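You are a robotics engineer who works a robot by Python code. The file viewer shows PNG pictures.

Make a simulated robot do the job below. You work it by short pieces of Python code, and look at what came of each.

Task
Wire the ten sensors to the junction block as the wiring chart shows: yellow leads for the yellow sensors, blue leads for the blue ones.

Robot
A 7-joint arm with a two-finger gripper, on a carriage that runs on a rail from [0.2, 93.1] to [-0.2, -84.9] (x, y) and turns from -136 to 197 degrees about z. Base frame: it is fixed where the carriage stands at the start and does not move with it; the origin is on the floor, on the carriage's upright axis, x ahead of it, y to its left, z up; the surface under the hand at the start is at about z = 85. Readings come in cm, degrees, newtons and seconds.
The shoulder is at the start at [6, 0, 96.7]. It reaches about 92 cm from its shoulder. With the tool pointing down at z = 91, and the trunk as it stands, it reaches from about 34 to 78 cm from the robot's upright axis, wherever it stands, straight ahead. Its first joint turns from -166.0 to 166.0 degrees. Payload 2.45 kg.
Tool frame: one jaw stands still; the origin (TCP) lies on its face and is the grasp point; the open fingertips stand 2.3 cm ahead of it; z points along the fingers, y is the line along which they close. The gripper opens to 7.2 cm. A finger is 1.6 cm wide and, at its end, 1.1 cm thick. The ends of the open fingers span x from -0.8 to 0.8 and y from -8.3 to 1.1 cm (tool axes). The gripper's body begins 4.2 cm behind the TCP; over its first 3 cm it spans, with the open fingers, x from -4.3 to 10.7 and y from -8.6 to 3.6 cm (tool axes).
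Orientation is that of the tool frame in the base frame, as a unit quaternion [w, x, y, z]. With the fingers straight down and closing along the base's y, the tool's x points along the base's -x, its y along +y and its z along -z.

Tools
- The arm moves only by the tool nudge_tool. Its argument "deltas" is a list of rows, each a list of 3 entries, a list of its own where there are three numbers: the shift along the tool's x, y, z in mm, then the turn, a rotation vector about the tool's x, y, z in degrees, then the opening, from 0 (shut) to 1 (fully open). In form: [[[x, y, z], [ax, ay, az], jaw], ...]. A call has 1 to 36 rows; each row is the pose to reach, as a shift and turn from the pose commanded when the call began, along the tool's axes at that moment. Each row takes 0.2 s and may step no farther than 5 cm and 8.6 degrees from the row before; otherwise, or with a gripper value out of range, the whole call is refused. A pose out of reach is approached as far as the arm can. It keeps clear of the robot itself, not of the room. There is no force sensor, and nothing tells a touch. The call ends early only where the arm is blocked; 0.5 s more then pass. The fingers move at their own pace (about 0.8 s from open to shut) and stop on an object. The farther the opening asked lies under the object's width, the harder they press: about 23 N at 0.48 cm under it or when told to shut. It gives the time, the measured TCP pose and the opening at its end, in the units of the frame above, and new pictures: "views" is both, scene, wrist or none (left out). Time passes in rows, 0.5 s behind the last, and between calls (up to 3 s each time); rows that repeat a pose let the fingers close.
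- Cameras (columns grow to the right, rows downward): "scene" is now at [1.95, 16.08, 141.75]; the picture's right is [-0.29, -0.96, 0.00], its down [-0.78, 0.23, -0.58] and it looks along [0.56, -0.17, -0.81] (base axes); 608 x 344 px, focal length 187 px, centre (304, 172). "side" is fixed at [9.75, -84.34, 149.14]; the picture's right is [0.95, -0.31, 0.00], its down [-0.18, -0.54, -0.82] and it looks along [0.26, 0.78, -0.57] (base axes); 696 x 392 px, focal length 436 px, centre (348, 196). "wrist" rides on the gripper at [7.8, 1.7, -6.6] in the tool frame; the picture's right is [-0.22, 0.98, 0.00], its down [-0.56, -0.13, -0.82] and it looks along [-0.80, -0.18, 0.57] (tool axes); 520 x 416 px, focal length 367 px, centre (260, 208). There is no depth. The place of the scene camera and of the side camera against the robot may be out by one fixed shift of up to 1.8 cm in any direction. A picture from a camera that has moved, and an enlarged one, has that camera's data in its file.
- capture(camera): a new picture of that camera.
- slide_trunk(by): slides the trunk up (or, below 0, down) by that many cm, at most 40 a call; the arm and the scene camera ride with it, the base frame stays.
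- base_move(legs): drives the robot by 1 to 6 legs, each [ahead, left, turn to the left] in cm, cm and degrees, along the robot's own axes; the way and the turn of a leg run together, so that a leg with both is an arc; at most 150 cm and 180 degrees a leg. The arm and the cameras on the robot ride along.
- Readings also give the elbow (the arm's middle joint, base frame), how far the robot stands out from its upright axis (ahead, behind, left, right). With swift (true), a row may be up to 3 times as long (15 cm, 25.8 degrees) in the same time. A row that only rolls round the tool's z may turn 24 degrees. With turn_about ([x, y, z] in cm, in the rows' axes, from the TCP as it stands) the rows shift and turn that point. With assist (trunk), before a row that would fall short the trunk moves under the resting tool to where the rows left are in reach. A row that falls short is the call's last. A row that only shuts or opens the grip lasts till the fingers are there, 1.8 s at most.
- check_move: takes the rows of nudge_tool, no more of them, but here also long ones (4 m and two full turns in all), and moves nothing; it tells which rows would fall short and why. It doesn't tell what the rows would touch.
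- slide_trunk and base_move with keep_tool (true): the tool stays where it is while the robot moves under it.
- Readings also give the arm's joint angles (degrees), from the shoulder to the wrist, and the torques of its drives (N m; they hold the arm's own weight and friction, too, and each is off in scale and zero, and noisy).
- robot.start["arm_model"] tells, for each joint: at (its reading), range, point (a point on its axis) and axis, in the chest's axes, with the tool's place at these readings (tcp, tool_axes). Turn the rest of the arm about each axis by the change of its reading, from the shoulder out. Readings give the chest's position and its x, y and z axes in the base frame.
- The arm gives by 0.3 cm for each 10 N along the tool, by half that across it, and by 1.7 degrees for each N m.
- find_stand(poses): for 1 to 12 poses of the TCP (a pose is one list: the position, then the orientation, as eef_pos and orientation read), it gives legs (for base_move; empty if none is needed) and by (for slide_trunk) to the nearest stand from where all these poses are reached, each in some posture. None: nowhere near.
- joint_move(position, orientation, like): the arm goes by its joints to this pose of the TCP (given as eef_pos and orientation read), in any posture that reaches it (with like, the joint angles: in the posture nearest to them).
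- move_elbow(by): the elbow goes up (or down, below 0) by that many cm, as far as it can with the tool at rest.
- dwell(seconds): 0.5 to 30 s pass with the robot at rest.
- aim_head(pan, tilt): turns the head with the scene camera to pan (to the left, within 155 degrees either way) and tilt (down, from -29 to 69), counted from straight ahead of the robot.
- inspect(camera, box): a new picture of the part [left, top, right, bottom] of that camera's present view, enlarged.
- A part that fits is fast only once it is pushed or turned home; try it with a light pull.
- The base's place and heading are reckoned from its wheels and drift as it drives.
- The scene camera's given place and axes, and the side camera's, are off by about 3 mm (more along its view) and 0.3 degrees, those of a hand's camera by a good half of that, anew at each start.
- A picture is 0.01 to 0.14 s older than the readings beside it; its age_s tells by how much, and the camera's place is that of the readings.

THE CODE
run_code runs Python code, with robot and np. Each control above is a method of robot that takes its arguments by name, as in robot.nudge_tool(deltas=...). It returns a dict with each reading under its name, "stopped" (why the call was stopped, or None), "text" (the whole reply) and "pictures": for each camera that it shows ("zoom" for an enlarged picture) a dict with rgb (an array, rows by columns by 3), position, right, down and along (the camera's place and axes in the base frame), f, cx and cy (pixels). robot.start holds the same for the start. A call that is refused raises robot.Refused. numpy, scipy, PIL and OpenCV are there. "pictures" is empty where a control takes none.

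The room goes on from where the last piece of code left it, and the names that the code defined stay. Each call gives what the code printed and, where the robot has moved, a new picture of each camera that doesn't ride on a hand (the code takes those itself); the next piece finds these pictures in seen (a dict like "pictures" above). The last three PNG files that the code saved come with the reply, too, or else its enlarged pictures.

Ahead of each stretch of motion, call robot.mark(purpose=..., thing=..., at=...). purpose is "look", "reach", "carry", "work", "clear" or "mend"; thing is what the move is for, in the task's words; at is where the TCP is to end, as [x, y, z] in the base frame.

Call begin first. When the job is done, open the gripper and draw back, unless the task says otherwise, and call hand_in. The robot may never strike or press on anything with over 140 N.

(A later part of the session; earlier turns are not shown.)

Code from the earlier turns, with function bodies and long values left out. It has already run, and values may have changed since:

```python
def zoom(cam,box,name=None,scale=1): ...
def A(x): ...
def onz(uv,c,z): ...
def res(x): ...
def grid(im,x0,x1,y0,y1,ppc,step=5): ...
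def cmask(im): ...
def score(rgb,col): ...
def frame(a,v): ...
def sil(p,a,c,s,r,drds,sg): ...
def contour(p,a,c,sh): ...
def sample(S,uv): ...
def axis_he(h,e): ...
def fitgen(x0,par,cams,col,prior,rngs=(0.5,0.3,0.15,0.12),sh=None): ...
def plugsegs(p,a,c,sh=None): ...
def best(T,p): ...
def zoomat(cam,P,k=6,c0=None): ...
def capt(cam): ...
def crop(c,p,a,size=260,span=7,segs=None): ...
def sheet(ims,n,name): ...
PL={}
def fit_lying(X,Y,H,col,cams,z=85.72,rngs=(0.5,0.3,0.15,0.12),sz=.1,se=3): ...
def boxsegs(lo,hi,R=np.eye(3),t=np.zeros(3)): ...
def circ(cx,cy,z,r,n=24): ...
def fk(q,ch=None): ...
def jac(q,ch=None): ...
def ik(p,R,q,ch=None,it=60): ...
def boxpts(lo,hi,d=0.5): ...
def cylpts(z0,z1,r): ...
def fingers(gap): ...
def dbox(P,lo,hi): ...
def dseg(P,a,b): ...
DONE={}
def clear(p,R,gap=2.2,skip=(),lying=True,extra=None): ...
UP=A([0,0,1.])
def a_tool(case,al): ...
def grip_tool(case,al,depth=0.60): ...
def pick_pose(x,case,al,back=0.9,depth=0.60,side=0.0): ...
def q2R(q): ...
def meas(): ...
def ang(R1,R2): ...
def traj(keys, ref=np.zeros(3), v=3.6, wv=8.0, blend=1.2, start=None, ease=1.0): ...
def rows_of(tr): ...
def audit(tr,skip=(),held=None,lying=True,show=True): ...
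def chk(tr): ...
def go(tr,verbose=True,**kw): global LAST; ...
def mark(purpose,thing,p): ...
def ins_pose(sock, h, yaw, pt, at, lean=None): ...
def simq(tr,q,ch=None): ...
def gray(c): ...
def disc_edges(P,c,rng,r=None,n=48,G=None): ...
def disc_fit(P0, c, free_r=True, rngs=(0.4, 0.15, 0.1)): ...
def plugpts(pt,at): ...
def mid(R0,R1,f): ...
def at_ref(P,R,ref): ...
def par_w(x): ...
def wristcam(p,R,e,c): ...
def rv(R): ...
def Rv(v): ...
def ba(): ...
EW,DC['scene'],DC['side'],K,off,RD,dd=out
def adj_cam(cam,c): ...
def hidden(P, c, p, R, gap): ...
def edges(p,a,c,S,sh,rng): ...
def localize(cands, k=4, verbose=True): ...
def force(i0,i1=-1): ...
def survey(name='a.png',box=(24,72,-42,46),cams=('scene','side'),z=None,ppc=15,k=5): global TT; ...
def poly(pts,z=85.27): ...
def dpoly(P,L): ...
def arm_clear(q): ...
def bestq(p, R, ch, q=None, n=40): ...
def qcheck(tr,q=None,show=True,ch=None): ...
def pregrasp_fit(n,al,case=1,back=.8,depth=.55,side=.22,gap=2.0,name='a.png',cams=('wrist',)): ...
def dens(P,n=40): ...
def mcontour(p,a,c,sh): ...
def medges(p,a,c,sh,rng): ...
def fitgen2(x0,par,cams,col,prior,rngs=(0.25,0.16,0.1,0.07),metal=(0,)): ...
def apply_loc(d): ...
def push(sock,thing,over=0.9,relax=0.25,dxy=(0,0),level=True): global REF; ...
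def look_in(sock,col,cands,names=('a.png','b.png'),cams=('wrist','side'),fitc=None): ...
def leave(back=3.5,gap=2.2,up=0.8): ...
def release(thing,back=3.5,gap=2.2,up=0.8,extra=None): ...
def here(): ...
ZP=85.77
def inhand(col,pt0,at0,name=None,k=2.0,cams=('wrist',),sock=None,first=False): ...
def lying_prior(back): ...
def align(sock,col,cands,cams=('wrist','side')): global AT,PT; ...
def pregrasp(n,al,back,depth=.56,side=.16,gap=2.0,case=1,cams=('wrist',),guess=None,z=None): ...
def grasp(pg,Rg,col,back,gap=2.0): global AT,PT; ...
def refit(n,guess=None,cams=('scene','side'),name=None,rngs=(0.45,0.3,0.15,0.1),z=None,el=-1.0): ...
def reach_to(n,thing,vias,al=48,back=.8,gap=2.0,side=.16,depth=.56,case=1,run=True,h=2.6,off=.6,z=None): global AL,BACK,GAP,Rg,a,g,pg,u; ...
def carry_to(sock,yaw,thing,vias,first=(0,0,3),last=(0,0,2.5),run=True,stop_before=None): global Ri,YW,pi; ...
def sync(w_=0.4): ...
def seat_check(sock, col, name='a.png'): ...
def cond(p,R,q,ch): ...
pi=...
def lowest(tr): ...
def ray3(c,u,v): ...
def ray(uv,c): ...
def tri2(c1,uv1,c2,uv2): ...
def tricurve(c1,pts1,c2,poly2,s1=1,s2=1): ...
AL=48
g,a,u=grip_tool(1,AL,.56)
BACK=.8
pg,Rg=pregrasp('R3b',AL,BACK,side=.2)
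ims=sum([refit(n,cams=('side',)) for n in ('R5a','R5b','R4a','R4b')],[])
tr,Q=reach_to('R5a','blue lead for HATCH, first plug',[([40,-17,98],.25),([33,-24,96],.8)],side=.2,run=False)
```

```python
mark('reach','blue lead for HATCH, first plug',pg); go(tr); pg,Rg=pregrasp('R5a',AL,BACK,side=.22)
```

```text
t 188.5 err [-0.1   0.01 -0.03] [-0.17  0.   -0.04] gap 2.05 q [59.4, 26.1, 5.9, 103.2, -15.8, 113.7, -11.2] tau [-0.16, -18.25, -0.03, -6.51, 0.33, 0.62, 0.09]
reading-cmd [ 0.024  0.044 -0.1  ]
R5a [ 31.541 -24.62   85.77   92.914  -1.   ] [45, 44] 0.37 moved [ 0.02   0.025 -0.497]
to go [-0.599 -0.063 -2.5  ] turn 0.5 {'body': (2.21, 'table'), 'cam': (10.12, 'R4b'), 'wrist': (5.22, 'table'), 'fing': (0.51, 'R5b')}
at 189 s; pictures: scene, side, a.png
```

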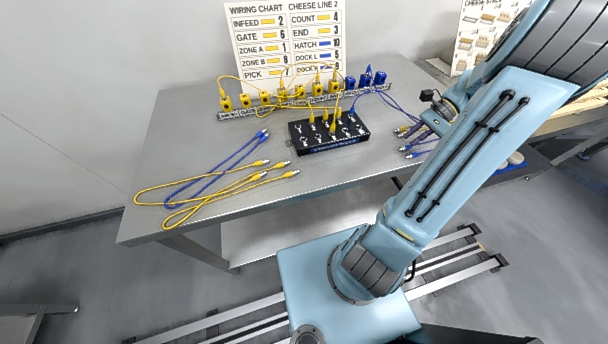

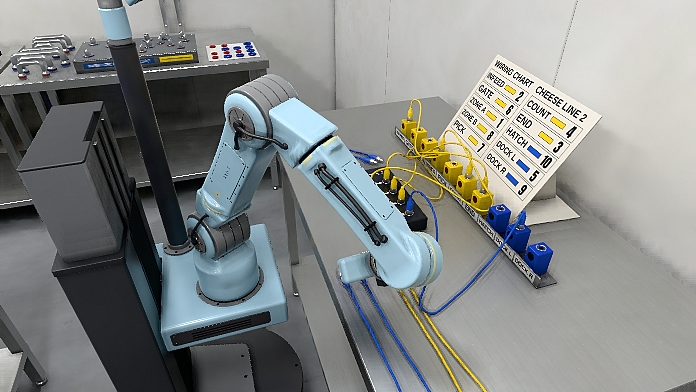

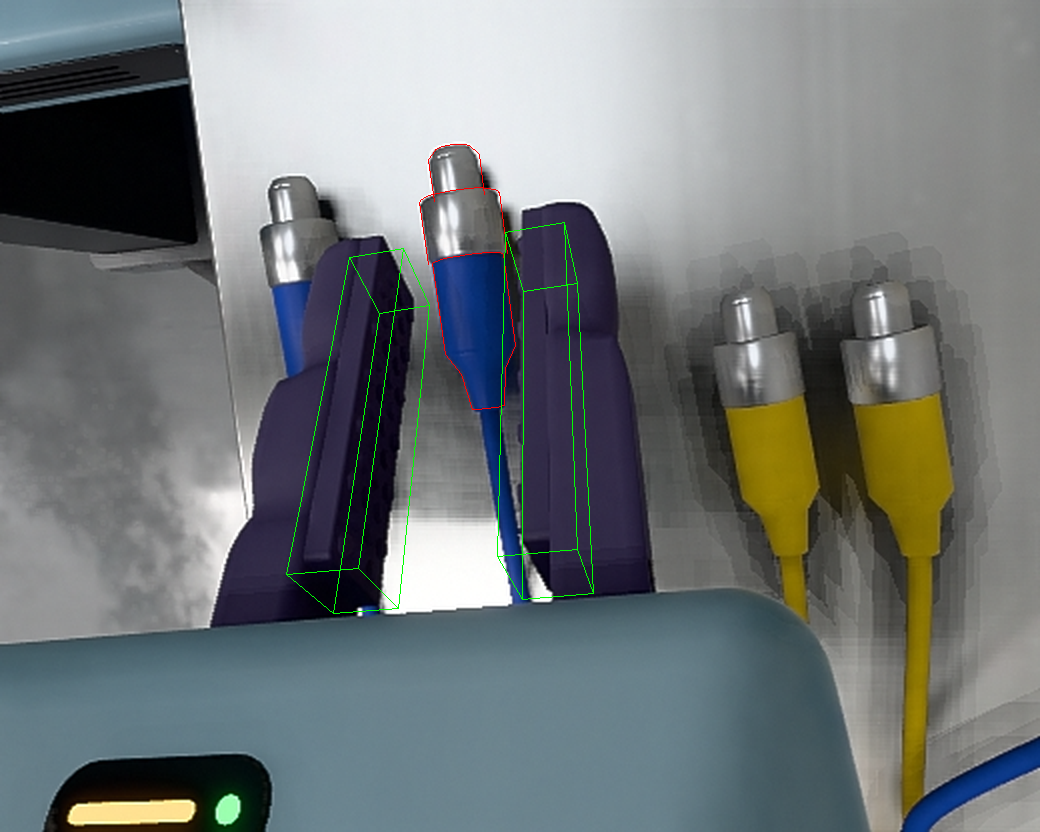

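```python
grasp(pg,Rg,'b',BACK); PL.pop('R5a')
tr,Q=carry_to(K['S'][7],-10,'blue lead into HATCH',[([35,-26,97],.2),([47,-27,102],.55),([61,-23,101],.92)],run=False); lowest(tr)
```

```text
t 190.1 err [-0.02  0.13 -0.19] [-0.09 -0.02 -0.08] gap 1.37 q [59.2, 27.5, 4.7, 106.0, -13.1, 108.3, -10.7] tau [-0.3, -18.31, -0.05, -6.27, 0.27, 0.67, 0.09]
reading-cmd [ 0.02   0.175 -0.15 ]
in hand [ 0.098 -0.686  2.349] axial,depth,lat [-0.115  0.095 -0.071] tilt [-1.919  0.025] [31, 36] 0.54 
seated {'body': (4.33, 'END'), 'cam': (3.73, 'block'), 'wrist': (7.58, 'END'), 'fing': (0.7, 'S7')}
20 rows, max step [3.  7.7] {'body': (3.91, 'table', 0), 'cam': (5.08, '5', 19), 'wrist': (6.93, 'table', 0), 'fing': (1.46, 'R5b', 0), 'plug': (0.79, 'S7', 19)}
end q [ 36.  23.  20.  94.  -9.  25. -14.] margin [104.  91. 126.  41. 145.  49. 152.] dq [2. 3. 1. 3. 2. 9. 2.] ikerr 0.0 min|q6| 25.0 arm clear 11.4 elbow [ 22. -10. 120.]
every row is in reach
0  body[ 31. -33.  87.] cam[ 33. -31.  96.] wrist[ 33. -35.  90.] fing[ 33. -25.  85.]
1  body[ 31. -33.  89.] cam[ 34. -31.  98.] wrist[ 33. -35.  92.] fing[ 30. -25.  87.]
2  body[ 32. -33.  92.] cam[ 34. -30. 100.] wrist[ 33. -35.  95.] fing[ 31. -26.  89.]
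3  body[ 33. -33.  95.] cam[ 34. -30. 103.] wrist[ 35. -34.  98.] fing[ 32. -26.  92.]
4  body[ 35. -33.  98.] cam[ 35. -29. 106.] wrist[ 35. -34. 102.] fing[ 33. -26.  94.]
5  body[ 30. -33. 100.] cam[ 34. -22. 108.] wrist[ 36. -34. 104.] fing[ 35. -27.  96.]
6  body[ 32. -33. 102.] cam[ 35. -22. 109.] wrist[ 38. -33. 106.] fing[ 37. -27.  97.]
7  body[ 35. -33. 103.] cam[ 36. -21. 109.] wrist[ 39. -33. 108.] fing[ 39. -27.  98.]
8  body[ 38. -34. 104.] cam[ 37. -21. 109.] wrist[ 41. -32. 109.] fing[ 42. -28.  99.]
9  body[ 40. -34. 105.] cam[ 39. -21. 109.] wrist[ 42. -31. 110.] fing[ 44. -28. 100.]
10  body[ 40. -31. 105.] cam[ 40. -21. 109.] wrist[ 43. -29. 111.] fing[ 46. -27. 101.]
11  body[ 42. -31. 105.] cam[ 42. -20. 107.] wrist[ 44. -27. 110.] fing[ 48. -27. 101.]
12  body[ 45. -30. 105.] cam[ 44. -19. 106.] wrist[ 46. -25. 110.] fing[ 51. -26. 100.]
13  body[ 48. -30. 105.] cam[ 45. -19. 105.] wrist[ 48. -24. 109.] fing[ 54. -26. 100.]
14  body[ 50. -29. 104.] cam[ 47. -19. 103.] wrist[ 50. -22. 108.] fing[ 57. -25. 100.]
15  body[ 53. -29. 104.] cam[ 49. -19. 102.] wrist[ 52. -21. 107.] fing[ 59. -25. 100.]
16  body[ 56. -28. 103.] cam[ 49. -17. 100.] wrist[ 54. -20. 105.] fing[ 62. -24.  99.]
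17  body[ 58. -28. 101.] cam[ 51. -17.  97.] wrist[ 56. -19. 103.] fing[ 64. -23.  97.]
18  body[ 59. -27.  99.] cam[ 52. -17.  95.] wrist[ 56. -19. 101.] fing[ 65. -23.  95.]
19  body[ 61. -17.  98.] cam[ 52. -17.  94.] wrist[ 56. -19. 100.] fing[ 66. -19.  94.]
20  body[ 61. -17.  98.] cam[ 52. -17.  94.] wrist[ 56. -19. 100.] fing[ 66. -19.  94.]
at 190 s; pictures: scene, side, a.png
```

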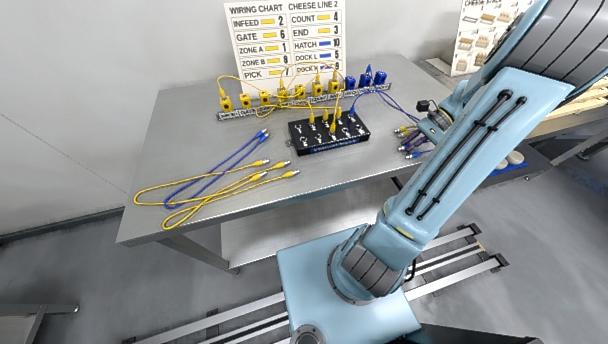

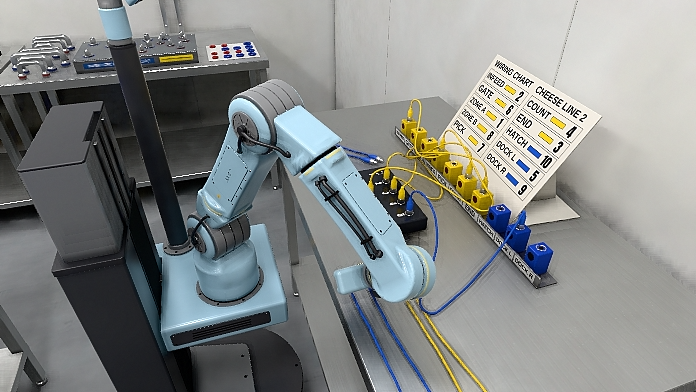

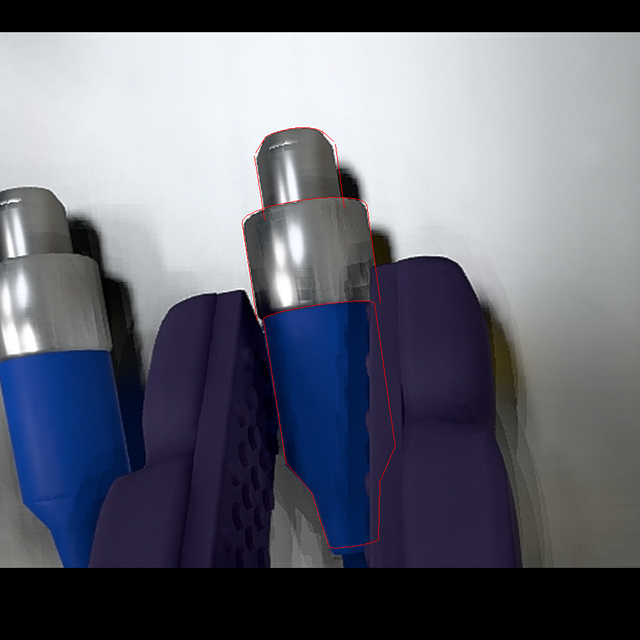

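```python
tr,Q=carry_to(K['S'][7],-10,'blue lead into HATCH',[([35,-26,97],.2),([47,-27,102],.55),([63.5,-22,102],.95)],last=(0,0,3.2))
O=align(K['S'][7],'b',[('S',i) for i in (7,9)]); zoom('side',[330,150,580,390],'b.png',2);
```

```text
seated {'body': (4.33, 'END'), 'cam': (3.73, 'block'), 'wrist': (7.58, 'END'), 'fing': (0.7, 'S7')}
20 rows, max step [3.1 7.8] {'body': (3.94, 'table', 0), 'cam': (5.08, '5', 19), 'wrist': (6.96, 'table', 0), 'fing': (1.48, 'R5b', 0), 'plug': (0.79, 'S7', 19)}
end q [ 36.  23.  21.  94. -10.  25. -14.] margin [104.  91. 125.  41. 145.  49. 152.] dq [2. 3. 1. 3. 2. 8. 2.] ikerr 0.0 min|q6| 25.0 arm clear 11.4 elbow [ 22. -11. 120.]
every row is in reach
t 194.8 err [-0.04 -0.17  0.15] [-0.12 -0.24 -0.16] gap 1.32 q [36.6, 23.4, 20.8, 94.3, -9.4, 24.8, -14.4] tau [-0.03, -18.95, 1.05, -8.9, -0.03, -0.99, -0.12]
   S 7 [-0.242  0.172] 0.52 48
  shift [ 0.029 -0.091  0.085 -0.007 -0.011 -0.008] n 1 chi2 0.8
reading-cmd [ 0.018 -0.148  0.129] true-cmd [ 0.046 -0.241  0.216]
in hand [ 0.143 -0.633  2.281] axial,depth,lat [-0.02  -0.079 -0.018] tilt [-0.292 -0.064] [17, 0, 30] 0.31 ('tip-socket', array([-0.027, -0.184,  1.17 ]), 'lean', array([-0.167, -0.109]))
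at 195 s; pictures: scene, side, a.png, b.png
```

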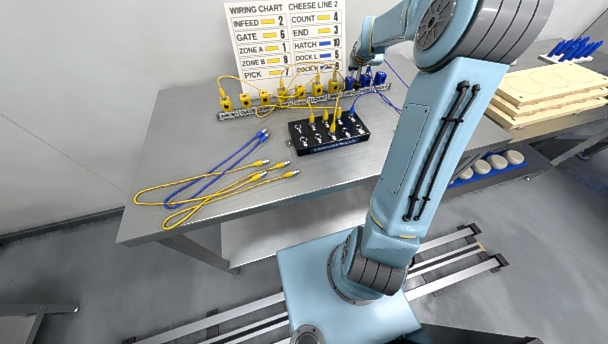

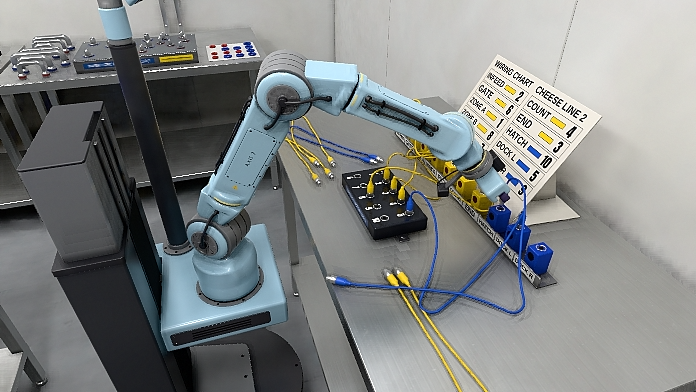

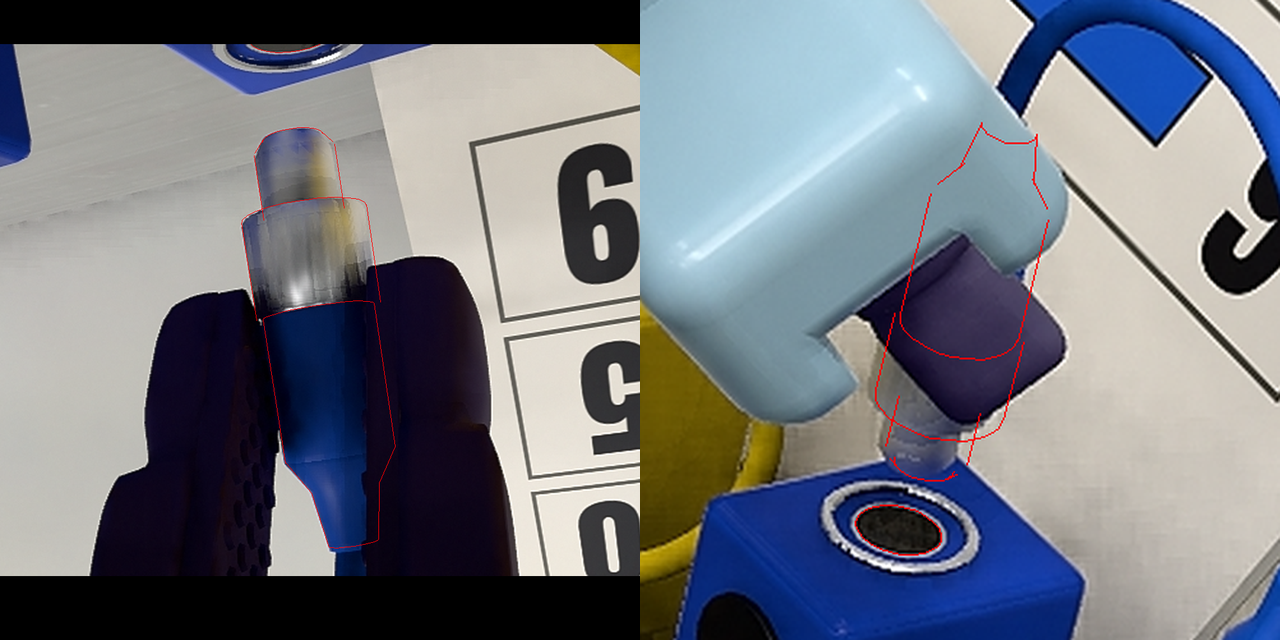

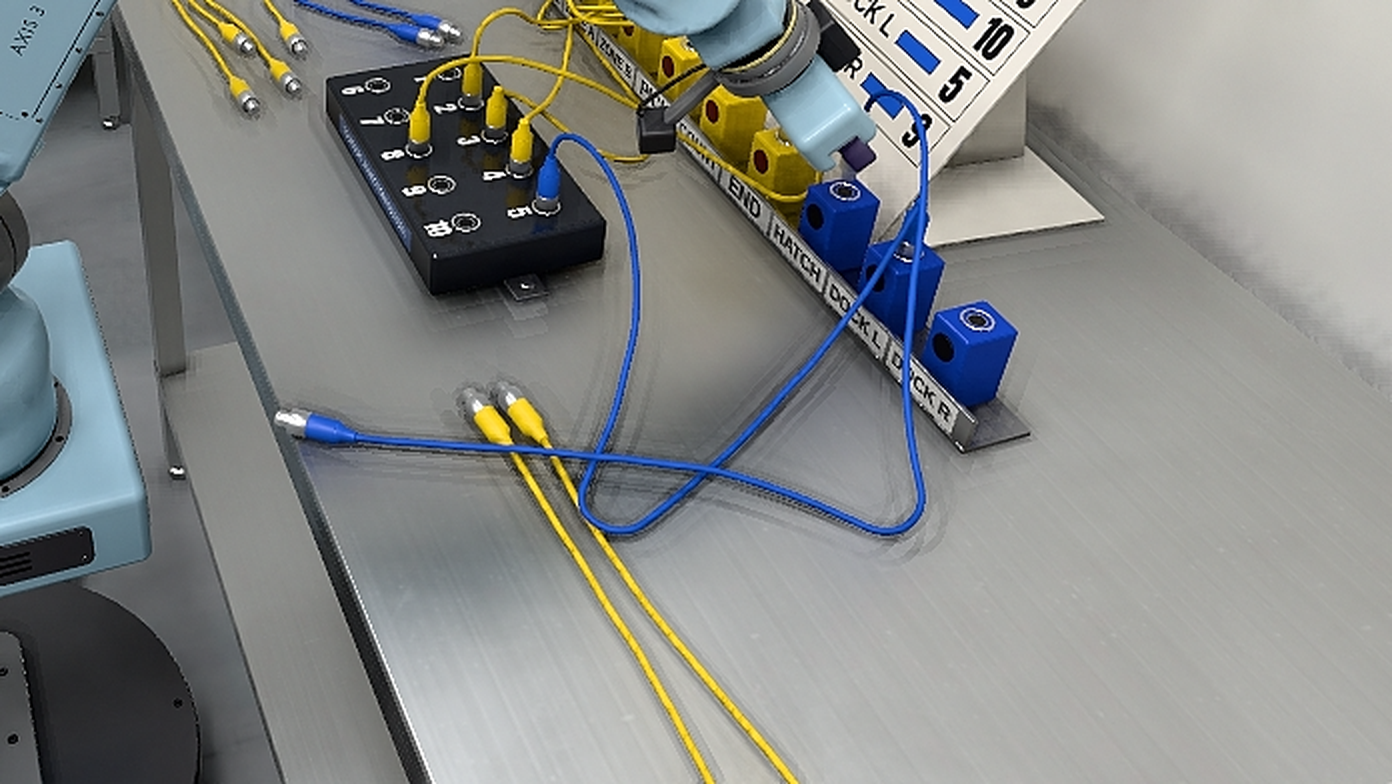

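```python
push(K['S'][7],'blue lead into HATCH',level=False,dxy=(0.11,-0.03)); seat_check(K['S'][7],'b'); zoom('side',[300,150,560,390],'b.png',2);
```

```text
seated clearance {'body': (4.23, 'END'), 'cam': (3.58, 'block'), 'wrist': (7.39, 'END'), 'fing': (0.46, 'S7')}
t 197.1 err [-0.06 -0.13  0.42] [-0.39 -0.47 -0.14] gap 1.32 q [35.5, 24.5, 19.7, 96.4, -9.0, 20.7, -12.6] tau [-2.2, -14.62, 1.73, -6.37, 0.0, -0.36, -0.04]
force [-2.617 -1.639  7.013]
collar above socket (side) 0.0 [0] 0.0 | hand: 0.0
at 197 s; pictures: scene, side, a.png, b.png
```

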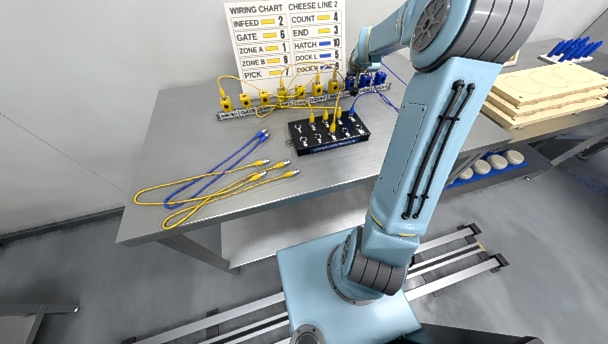

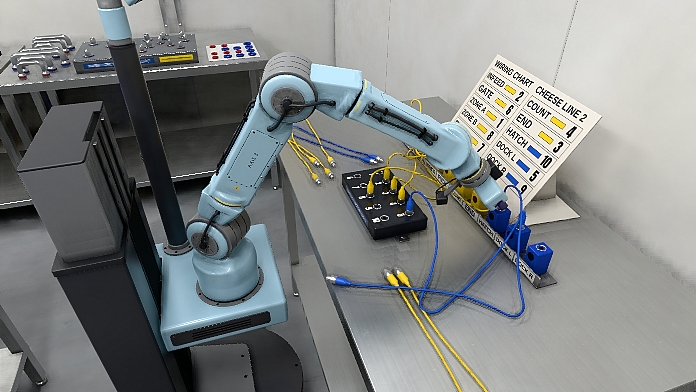

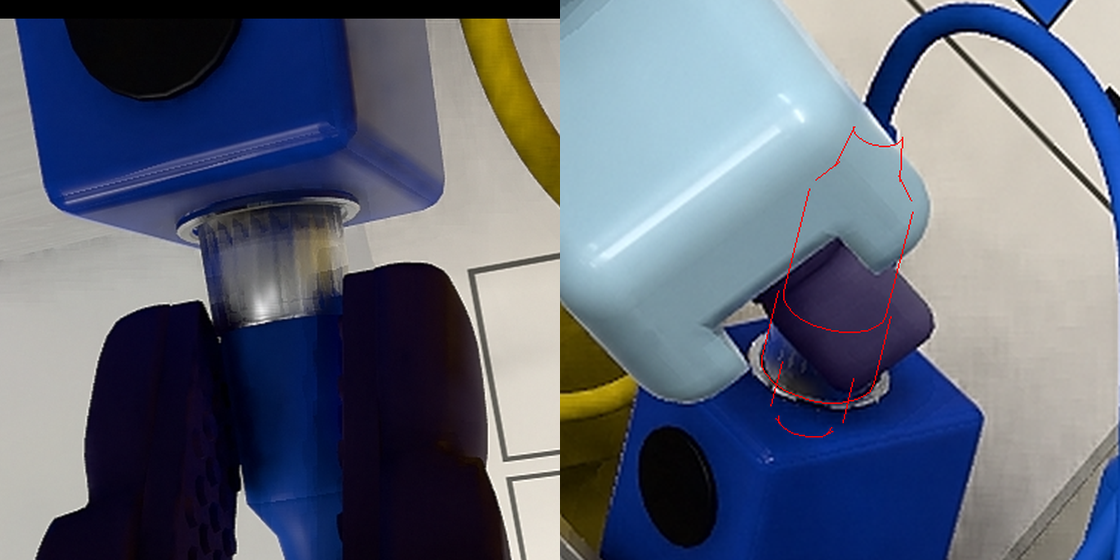

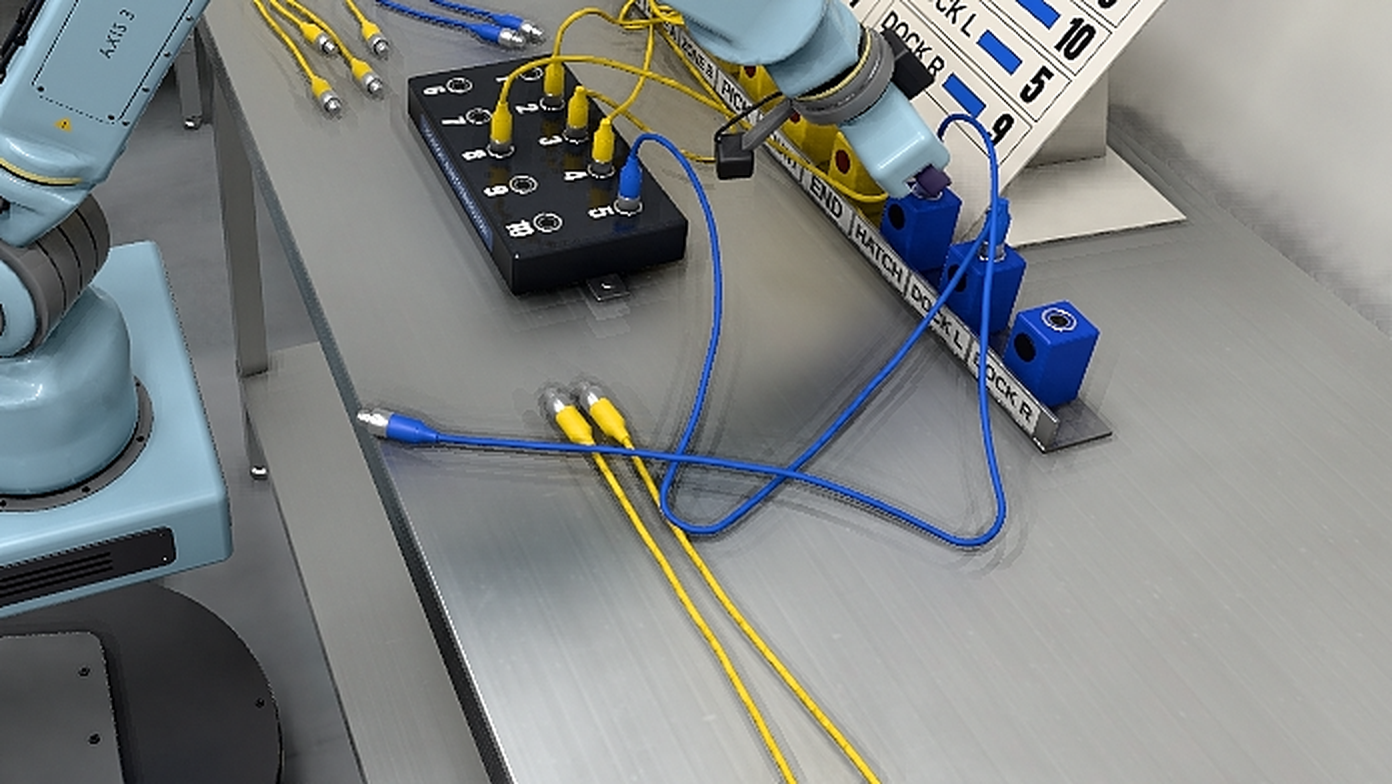

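```python
DONE['HATCH']=K['S'][7]
release('blue lead for HATCH',back=3.5,up=2.5); here(); sync()
survey('s.png',box=(20,66,-52,-8),cams=('side',),ppc=26)
cs=capt('side'); P1=onz((337,280),cs,ZP); P2=onz((350,284),cs,ZP); print(P1,P2)
refit('R5b',(P1[0],P1[1],np.degrees(np.arctan2(*(P1-P2)[[1,0]]))),cams=('side',),name='a.png');
```

```text
t 198.8 err [-0.06 -0.21  0.14] [-0.06 -0.03 -0.28] gap 2.23 q [38.4, 19.0, 22.2, 95.8, -8.1, 28.3, -16.5] tau [-0.36, -17.04, 0.89, -9.26, -0.18, -0.79, -0.14]
[ 26.706 -25.342  85.77 ] [ 28.795 -27.149  85.77 ]
R5b [ 26.609 -25.367  85.77  141.662  -1.   ] [47] 0.05 moved [-1.512 -0.533 47.969]
at 199 s; pictures: scene, side, s.png, a.png
```

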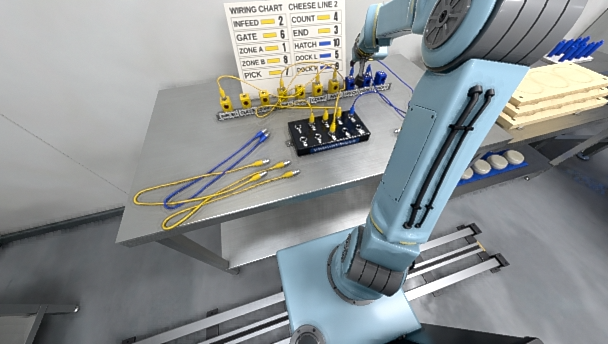

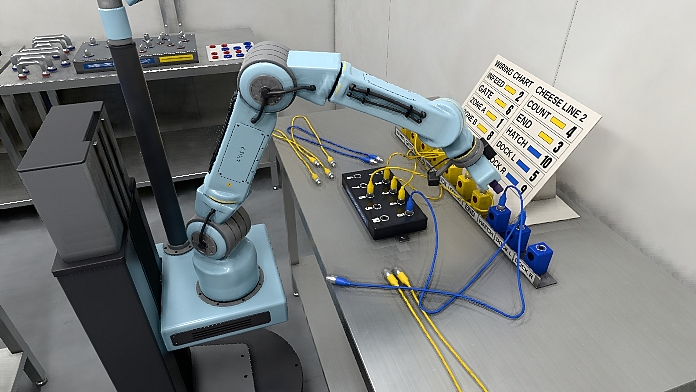

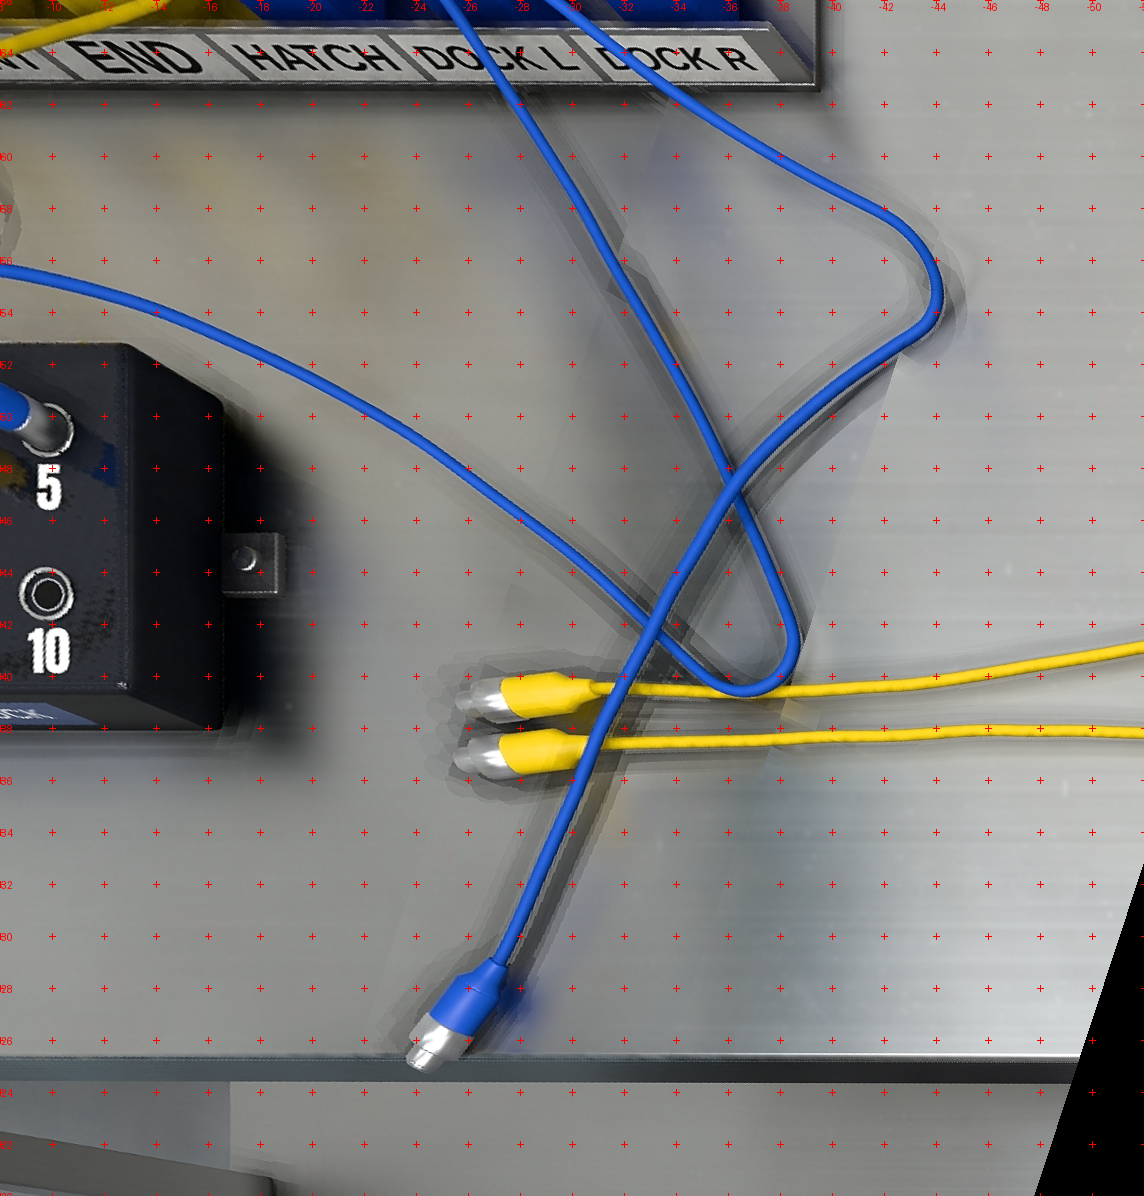

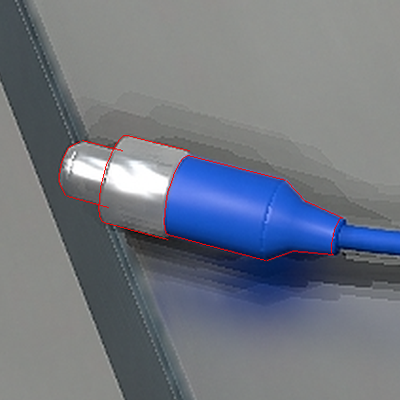

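```python
DONE['HATCH']=K['S'][7]
tr,Q=reach_to('R5b','blue lead for HATCH, second plug',[([57,-22,103],.1),([43,-25,102],.5),([30,-26,96],.92)],side=.22,run=False); lowest(tr)
def preview(sock,yaws,vias,pg,Rg,q,back=.8,last=(0,0,2.5)):
    pt,at=lying_prior(back)
    for yw in yaws:
        pi_,Ri_=ins_pose(sock,1.85,yw,pt,at)
        ks=[(pg+UP*3,Rg,0,2.2)]+[(at_ref(P,mid(Rg,Ri_,f),g),mid(Rg,Ri_,f),0) for P,f in vias]+[(pi_+A(last),Ri_,0,3),(pi_,Ri_,0,1.8)]
        t_=traj(ks,ref=g,start=(pg,Rg,0)); print('yaw',yw,len(t_),clear(pi_-UP*1.85+Ri_[:,1]*.32,Ri_,2.2)); qcheck([(pg,Rg,0)]+t_,q=q)
preview(K['B'][9],(-30,0,15,30,45),[([31,-23,94],.3),([39,-15.5,97],.85)],pg,Rg,Q[-1,:7])
```

```text
at grasp {'body': (2.11, 'R4b'), 'cam': (10.28, 'R4b'), 'wrist': (4.06, 'R4b'), 'fing': (5.02, 'R4b')}
18 rows, max step [3.3 7.5] {'body': (3.8, 'R4b', 17), 'cam': (5.33, '5', 0), 'wrist': (6.49, 'R4b', 17), 'fing': (1.36, 'R5b', 17)}
end q [ 54.  25.  11. 105. -49. 122. -43.] margin [110.  93. 124.  42. 110.  31. 119.] dq [ 3.  3.  1.  4.  5. 11.  4.] ikerr 0.01 min|q6| 29.0 arm clear 12.1 elbow [ 19. -16. 120.]
every row is in reach
0  body[ 56. -27. 101.] cam[ 50. -16.  97.] wrist[ 54. -18. 103.] fing[ 62. -23.  97.]
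1  body[ 55. -27. 103.] cam[ 48. -17.  99.] wrist[ 52. -19. 105.] fing[ 60. -23.  98.]
2  body[ 52. -28. 105.] cam[ 45. -17. 102.] wrist[ 50. -19. 107.] fing[ 58. -24. 100.]
3  body[ 49. -28. 106.] cam[ 45. -18. 104.] wrist[ 48. -20. 109.] fing[ 55. -24. 102.]
4  body[ 47. -29. 107.] cam[ 43. -19. 106.] wrist[ 46. -21. 110.] fing[ 52. -25. 102.]
5  body[ 44. -29. 107.] cam[ 40. -19. 107.] wrist[ 44. -23. 111.] fing[ 49. -25. 102.]
6  body[ 42. -30. 107.] cam[ 38. -20. 108.] wrist[ 42. -24. 112.] fing[ 46. -26. 101.]
7  body[ 40. -31. 107.] cam[ 36. -20. 109.] wrist[ 42. -27. 112.] fing[ 43. -26. 101.]
8  body[ 41. -33. 107.] cam[ 35. -21. 110.] wrist[ 44. -29. 111.] fing[ 42. -27. 101.]
9  body[ 39. -33. 105.] cam[ 33. -22. 110.] wrist[ 43. -29. 110.] fing[ 39. -27. 100.]
10  body[ 36. -34. 104.] cam[ 32. -22. 110.] wrist[ 42. -29. 108.] fing[ 36. -28.  99.]
11  body[ 40. -30. 102.] cam[ 33. -21. 109.] wrist[ 41. -30. 106.] fing[ 34. -28.  97.]
12  body[ 37. -31. 100.] cam[ 32. -21. 108.] wrist[ 39. -30. 104.] fing[ 31. -28.  96.]
13  body[ 35. -31.  98.] cam[ 34. -27. 106.] wrist[ 37. -31. 101.] fing[ 29. -28.  95.]
14  body[ 34. -31.  94.] cam[ 33. -28. 103.] wrist[ 36. -31.  98.] fing[ 27. -27.  92.]
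15  body[ 33. -30.  92.] cam[ 33. -28. 100.] wrist[ 36. -31.  95.] fing[ 26. -27.  90.]
16  body[ 33. -30.  90.] cam[ 33. -28.  99.] wrist[ 36. -30.  93.] fing[ 28. -25.  88.]
17  body[ 33. -30.  90.] cam[ 33. -28.  98.] wrist[ 36. -30.  93.] fing[ 28. -25.  88.]
yaw -30 27 {'body': (6.9, 'table'), 'cam': (14.38, '8'), 'wrist': (10.43, 'table'), 'fing': (5.98, 'block')}
end q [ 58. -38.  25. 147.  49.  23. 119.] margin [104.  45. 122.   0. 115.  38.  52.] dq [ 5.  7.  5.  5.  7.  9. 11.] ikerr 7.32 min|q6| 23.0 arm clear 11.3 elbow [ -4.  20. 119.]
yaw 0 24 {'body': (7.47, 'table'), 'cam': (15.37, 'block'), 'wrist': (11.18, 'table'), 'fing': (7.77, 'block')}
end q [ 48. -19.  -8. 147.  51.  46.  56.] margin [108.  64. 136.   0. 113.  37. 110.] dq [2. 4. 2. 5. 7. 9. 9.] ikerr 1.87 min|q6| 46.0 arm clear 11.3 elbow [ -1.   7. 124.]
yaw 15 22 {'body': (6.09, 'R5b'), 'cam': (14.74, 'R5b'), 'wrist': (9.59, 'R5b'), 'fing': (7.29, 'block')}
end q [ 50.  -9. -13. 141.  41.  63.  38.] margin [109.  74. 134.   6. 116.  36. 129.] dq [2. 3. 2. 4. 7. 8. 8.] ikerr 0.0 min|q6| 63.0 arm clear 11.3 elbow [  4.   1. 125.]
yaw 30 20 {'body': (5.33, 'R5b'), 'cam': (14.22, 'R5b'), 'wrist': (8.74, 'R5b'), 'fing': (6.25, 'R4b')}
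end q [ 51.   1. -13. 131.  31.  77.  25.] margin [109.  83. 134.  16. 116.  35. 129.] dq [2. 3. 2. 3. 8. 7. 8.] ikerr 0.0 min|q6| 77.0 arm clear 11.3 elbow [  8.  -4. 125.]
yaw 45 18 {'body': (5.54, 'R5b'), 'cam': (14.41, 'R5b'), 'wrist': (9.05, 'R5b'), 'fing': (4.06, 'R4b')}
end q [ 51.  10. -11. 120.  21.  89.  14.] margin [109.  91. 136.  27. 116.  35. 129.] dq [3. 3. 2. 3. 8. 7. 9.] ikerr 0.0 min|q6| 89.0 arm clear 11.3 elbow [ 12.  -9. 124.]
at 199 s; pictures: scene, side
```

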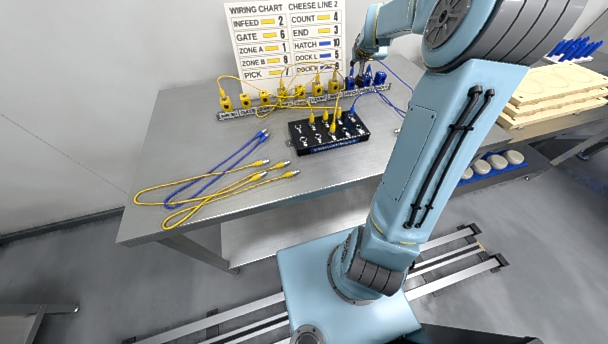

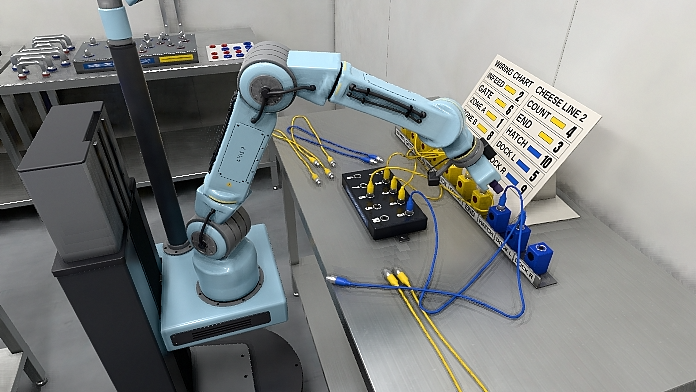

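```python
def preview(sock,yaws,vias,pg,Rg,q,last=(0,0,2.5)):
    pt=g+a*.8; at=a
    for yw in yaws:
        pi_,Ri_=ins_pose(sock,1.85,yw,pt,at)
        ks=[(pg+UP*3,Rg,0,2.2)]+[(at_ref(P,mid(Rg,Ri_,f),g),mid(Rg,Ri_,f),0) for P,f in vias]+[(pi_+A(last),Ri_,0,3),(pi_,Ri_,0,1.8)]
        t_=traj(ks,ref=g,start=(pg,Rg,0)); print('yaw',yw,len(t_),clear(pi_-UP*1.85+Ri_[:,1]*.32,Ri_,2.2)); qcheck([(pg,Rg,0)]+t_,q=q)
preview(K['B'][9],(-50,-30,0,15,30,45),[([31,-23,94],.3),([39,-15.5,97],.85)],pg,Rg,Q[-1,:7])
tr,Q=reach_to('R5b','blue lead for HATCH, second plug',[([59.5,-21.5,103],.07),([43,-25,102],.5),([30,-26,96],.92)],side=.22,run=True)
pg,Rg=pregrasp('R5b',AL,BACK,side=.22)
```

```text
yaw -50 17 {'body': (2.21, '8'), 'cam': (1.8, 'block'), 'wrist': (4.25, '8'), 'fing': (0.83, 'block')}
end q [ 58.  -8.  48. 136. -61.  30.  78.] margin [106.  74.  99.  11. 103.  44.  94.] dq [ 5.  4.  9.  4. 12.  9. 20.] ikerr 0.01 min|q6| 30.0 arm clear 11.3 elbow [  7.   4. 125.]
yaw -30 17 {'body': (4.01, '8'), 'cam': (4.63, 'block'), 'wrist': (6.2, '8'), 'fing': (0.83, 'block')}
end q [ 59. -12.  39. 139.  -8.  10.  15.] margin [105.  71. 108.   8. 116.  44. 129.] dq [ 5.  4.  6.  5.  5. 13.  9.] ikerr 0.01 min|q6| 10.0 arm clear 11.3 elbow [  5.   6. 125.]
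yaw 0 18 {'body': (5.43, 'block'), 'cam': (4.72, 'table'), 'wrist': (9.21, 'block'), 'fing': (0.83, 'block')}
end q [ 41.  -8.  10. 139.  56.  28. -91.] margin [109.  73. 130.   8. 108.  44.  81.] dq [ 4.  4.  2.  5. 15.  9. 11.] ikerr 0.01 min|q6| 28.0 arm clear 11.3 elbow [  5.   2. 125.]
yaw 15 18 {'body': (5.21, 'block'), 'cam': (4.72, 'table'), 'wrist': (8.92, 'block'), 'fing': (0.83, 'block')}
end q [  50.   -5.   13.  136.   51.   44. -111.] margin [107.  76. 130.  11. 113.  44.  61.] dq [ 2.  4.  1.  4. 13.  7. 11.] ikerr 0.01 min|q6| 44.0 arm clear 11.3 elbow [  7.   1. 125.]
yaw 30 19 {'body': (5.12, 'block'), 'cam': (4.72, 'table'), 'wrist': (8.68, 'block'), 'fing': (0.83, 'block')}
end q [  57.   -1.   17.  131.   41.   58. -124.] margin [104.  80. 128.  16. 116.  44.  48.] dq [ 1.  3.  2.  3. 10.  6. 10.] ikerr 0.0 min|q6| 58.0 arm clear 11.3 elbow [  9.  -2. 125.]
yaw 45 20 {'body': (5.12, 'block'), 'cam': (4.72, 'table'), 'wrist': (8.67, 'block'), 'fing': (0.83, 'block')}
end q [  62.    4.   21.  126.   31.   69. -135.] margin [102.  84. 126.  21. 115.  43.  37.] dq [1. 3. 2. 3. 7. 6. 9.] ikerr 0.0 min|q6| 69.0 arm clear 11.3 elbow [ 10.  -5. 125.]
at grasp {'body': (2.11, 'R4b'), 'cam': (10.28, 'R4b'), 'wrist': (4.06, 'R4b'), 'fing': (5.02, 'R4b')}
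17 rows, max step [3.3 8. ] {'body': (3.8, 'R4b', 16), 'cam': (5.43, '5', 0), 'wrist': (6.49, 'R4b', 16), 'fing': (1.36, 'R5b', 16)}
end q [ 53.  25.  10. 105. -49. 122. -43.] margin [111.  93. 124.  42. 110.  32. 119.] dq [ 2.  2.  1.  4.  5. 11.  4.] ikerr 0.01 min|q6| 30.0 arm clear 12.1 elbow [ 19. -16. 120.]
every row is in reach
t 202.6 err [-0.15 -0.11  0.03] [ 0.18 -0.09  0.03] gap 1.99 q [53.1, 24.9, 10.3, 105.5, -48.6, 121.5, -43.2] tau [-0.27, -18.04, -0.13, -6.31, -0.07, 0.35, 0.13]
reading-cmd [-0.093 -0.036  0.006]
R5b [ 26.676 -25.283  85.77  142.839  -1.   ] [33, 38] 0.58 moved [0.066 0.084 1.177]
to go [-0.204 -0.308 -2.606] turn 1.2 {'body': (1.98, 'R4b'), 'cam': (10.23, 'R4b'), 'wrist': (3.99, 'R4b'), 'fing': (4.94, 'R4b')}
at 203 s; pictures: scene, side, a.png
```

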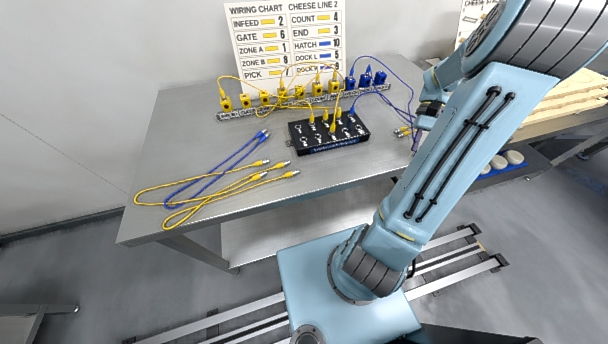

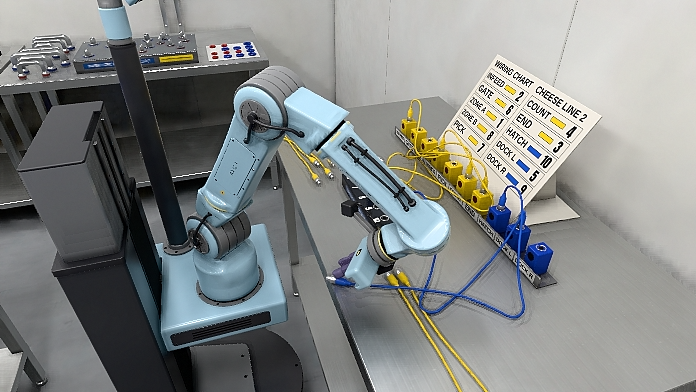

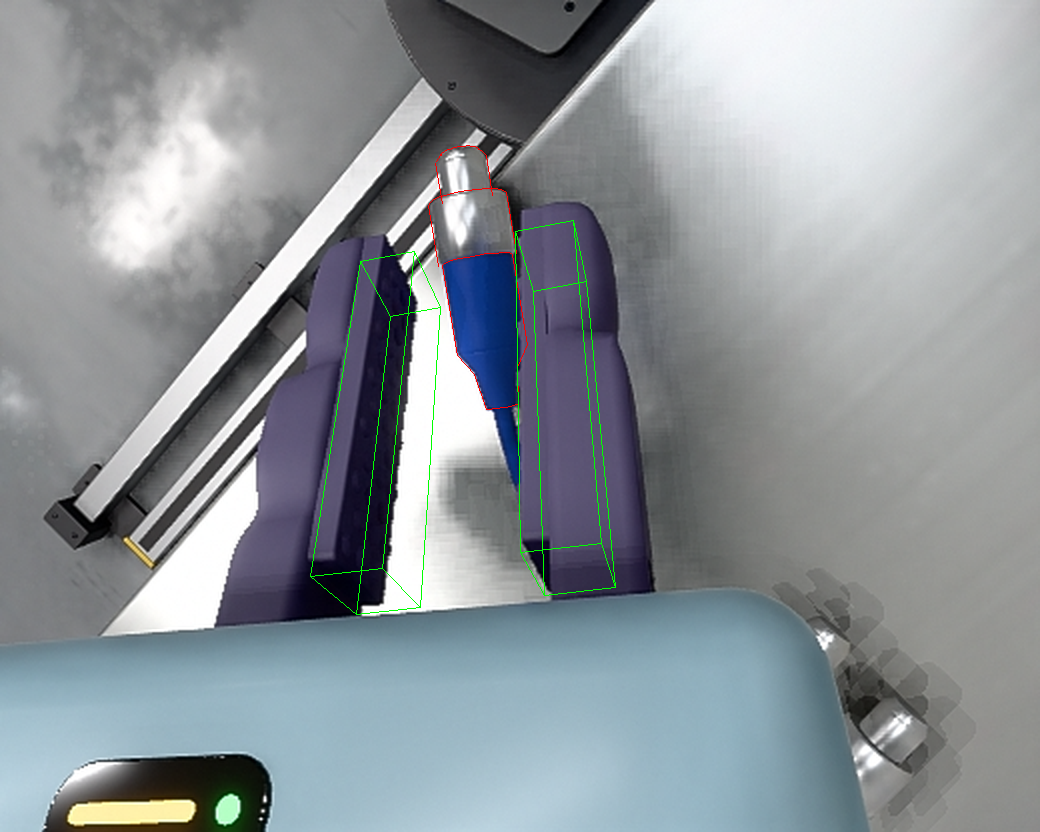

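```python
grasp(pg,Rg,'b',BACK); PL.pop('R5b')
tr,Q=carry_to(K['B'][9],28,'blue lead for HATCH into socket 10',[([31,-23,94.5],.3),([39,-15.5,97],.85)],run=False)
```

```text
t 204.1 err [ 0.05 -0.11  0.21] [0.1  0.01 0.1 ] gap 1.36 q [54.2, 27.1, 11.7, 107.0, -47.2, 116.2, -40.1] tau [-0.51, -17.78, 0.3, -6.11, -0.08, 0.44, 0.09]
reading-cmd [ 0.055 -0.114  0.229]
in hand [-0.037 -0.643  2.635] axial,depth,lat [ 0.006  0.001 -0.028] tilt [-0.269  0.734] [30, 37] 1.22 
seated {'body': (5.31, 'block'), 'cam': (5.03, 'table'), 'wrist': (8.93, 'block'), 'fing': (0.83, 'block')}
18 rows, max step [1.9 7.8] {'body': (3.25, 'R4b', 0), 'cam': (6.88, 'table', 17), 'wrist': (5.77, 'R4b', 0), 'fing': (2.68, 'block', 17), 'plug': (0.8, 'block', 17)}
end q [  57.   -2.   17.  131.   41.   56. -122.] margin [104.  79. 127.  16. 115.  43.  50.] dq [ 1.  3.  2.  3. 10.  6. 10.] ikerr 0.0 min|q6| 56.0 arm clear 11.6 elbow [  8.  -1. 125.]
every row is in reach
at 204 s; pictures: scene, side, a.png
```

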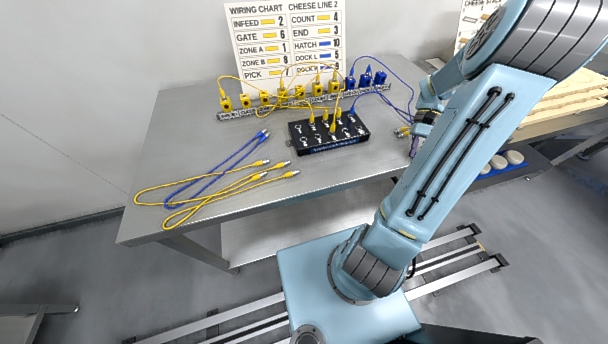

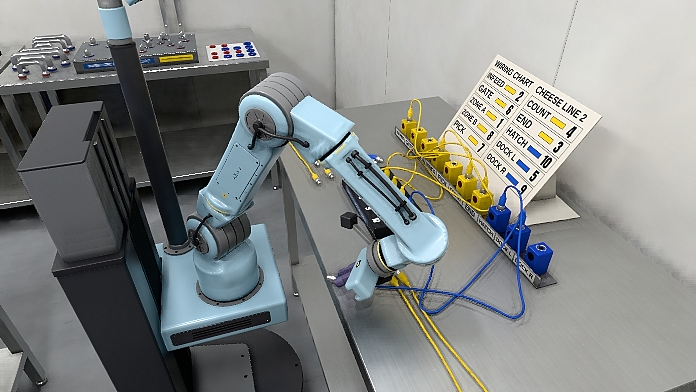

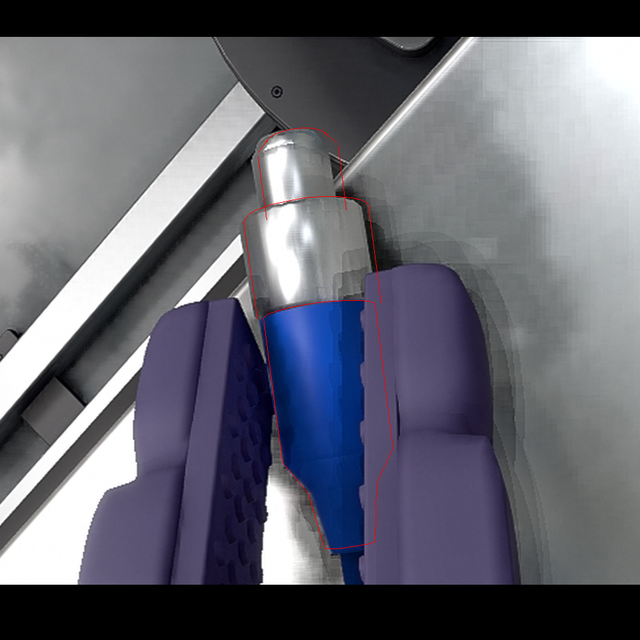

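```python
mark('carry','blue lead for HATCH into socket 10',pi); go(tr)
O=align(K['B'][9],'b',[('B',i) for i in (9,8,6,5)]); zoom('side',[300,150,560,390],'b.png',2);
```

```text
t 208.3 err [-0.01 -0.06  0.16] [ 0.03 -0.04 -0.34] gap 1.36 q [53.5, -1.5, 13.8, 131.4, 40.5, 55.5, -121.3] tau [-0.13, -7.96, -0.69, -8.14, 0.41, 0.12, -0.06]
   B 9 [0.262 0.169] 0.547 46
   B 8 [0.28  0.291] 0.544 35
  shift [ 0.043 -0.067 -0.127 -0.008  0.01  -0.01 ] n 1 chi2 1.3
reading-cmd [0.021 0.001 0.165] true-cmd [ 0.065 -0.068  0.036]
in hand [-0.04  -0.667  2.647] axial,depth,lat [ 0.007  0.01  -0.052] tilt [-1.887 -0.804] [26, 0, 38] 0.37 ('tip-socket', array([ 0.047, -0.173,  0.959]), 'lean', array([-0.99 , -2.251]))
at 208 s; pictures: scene, side, a.png, b.png
```

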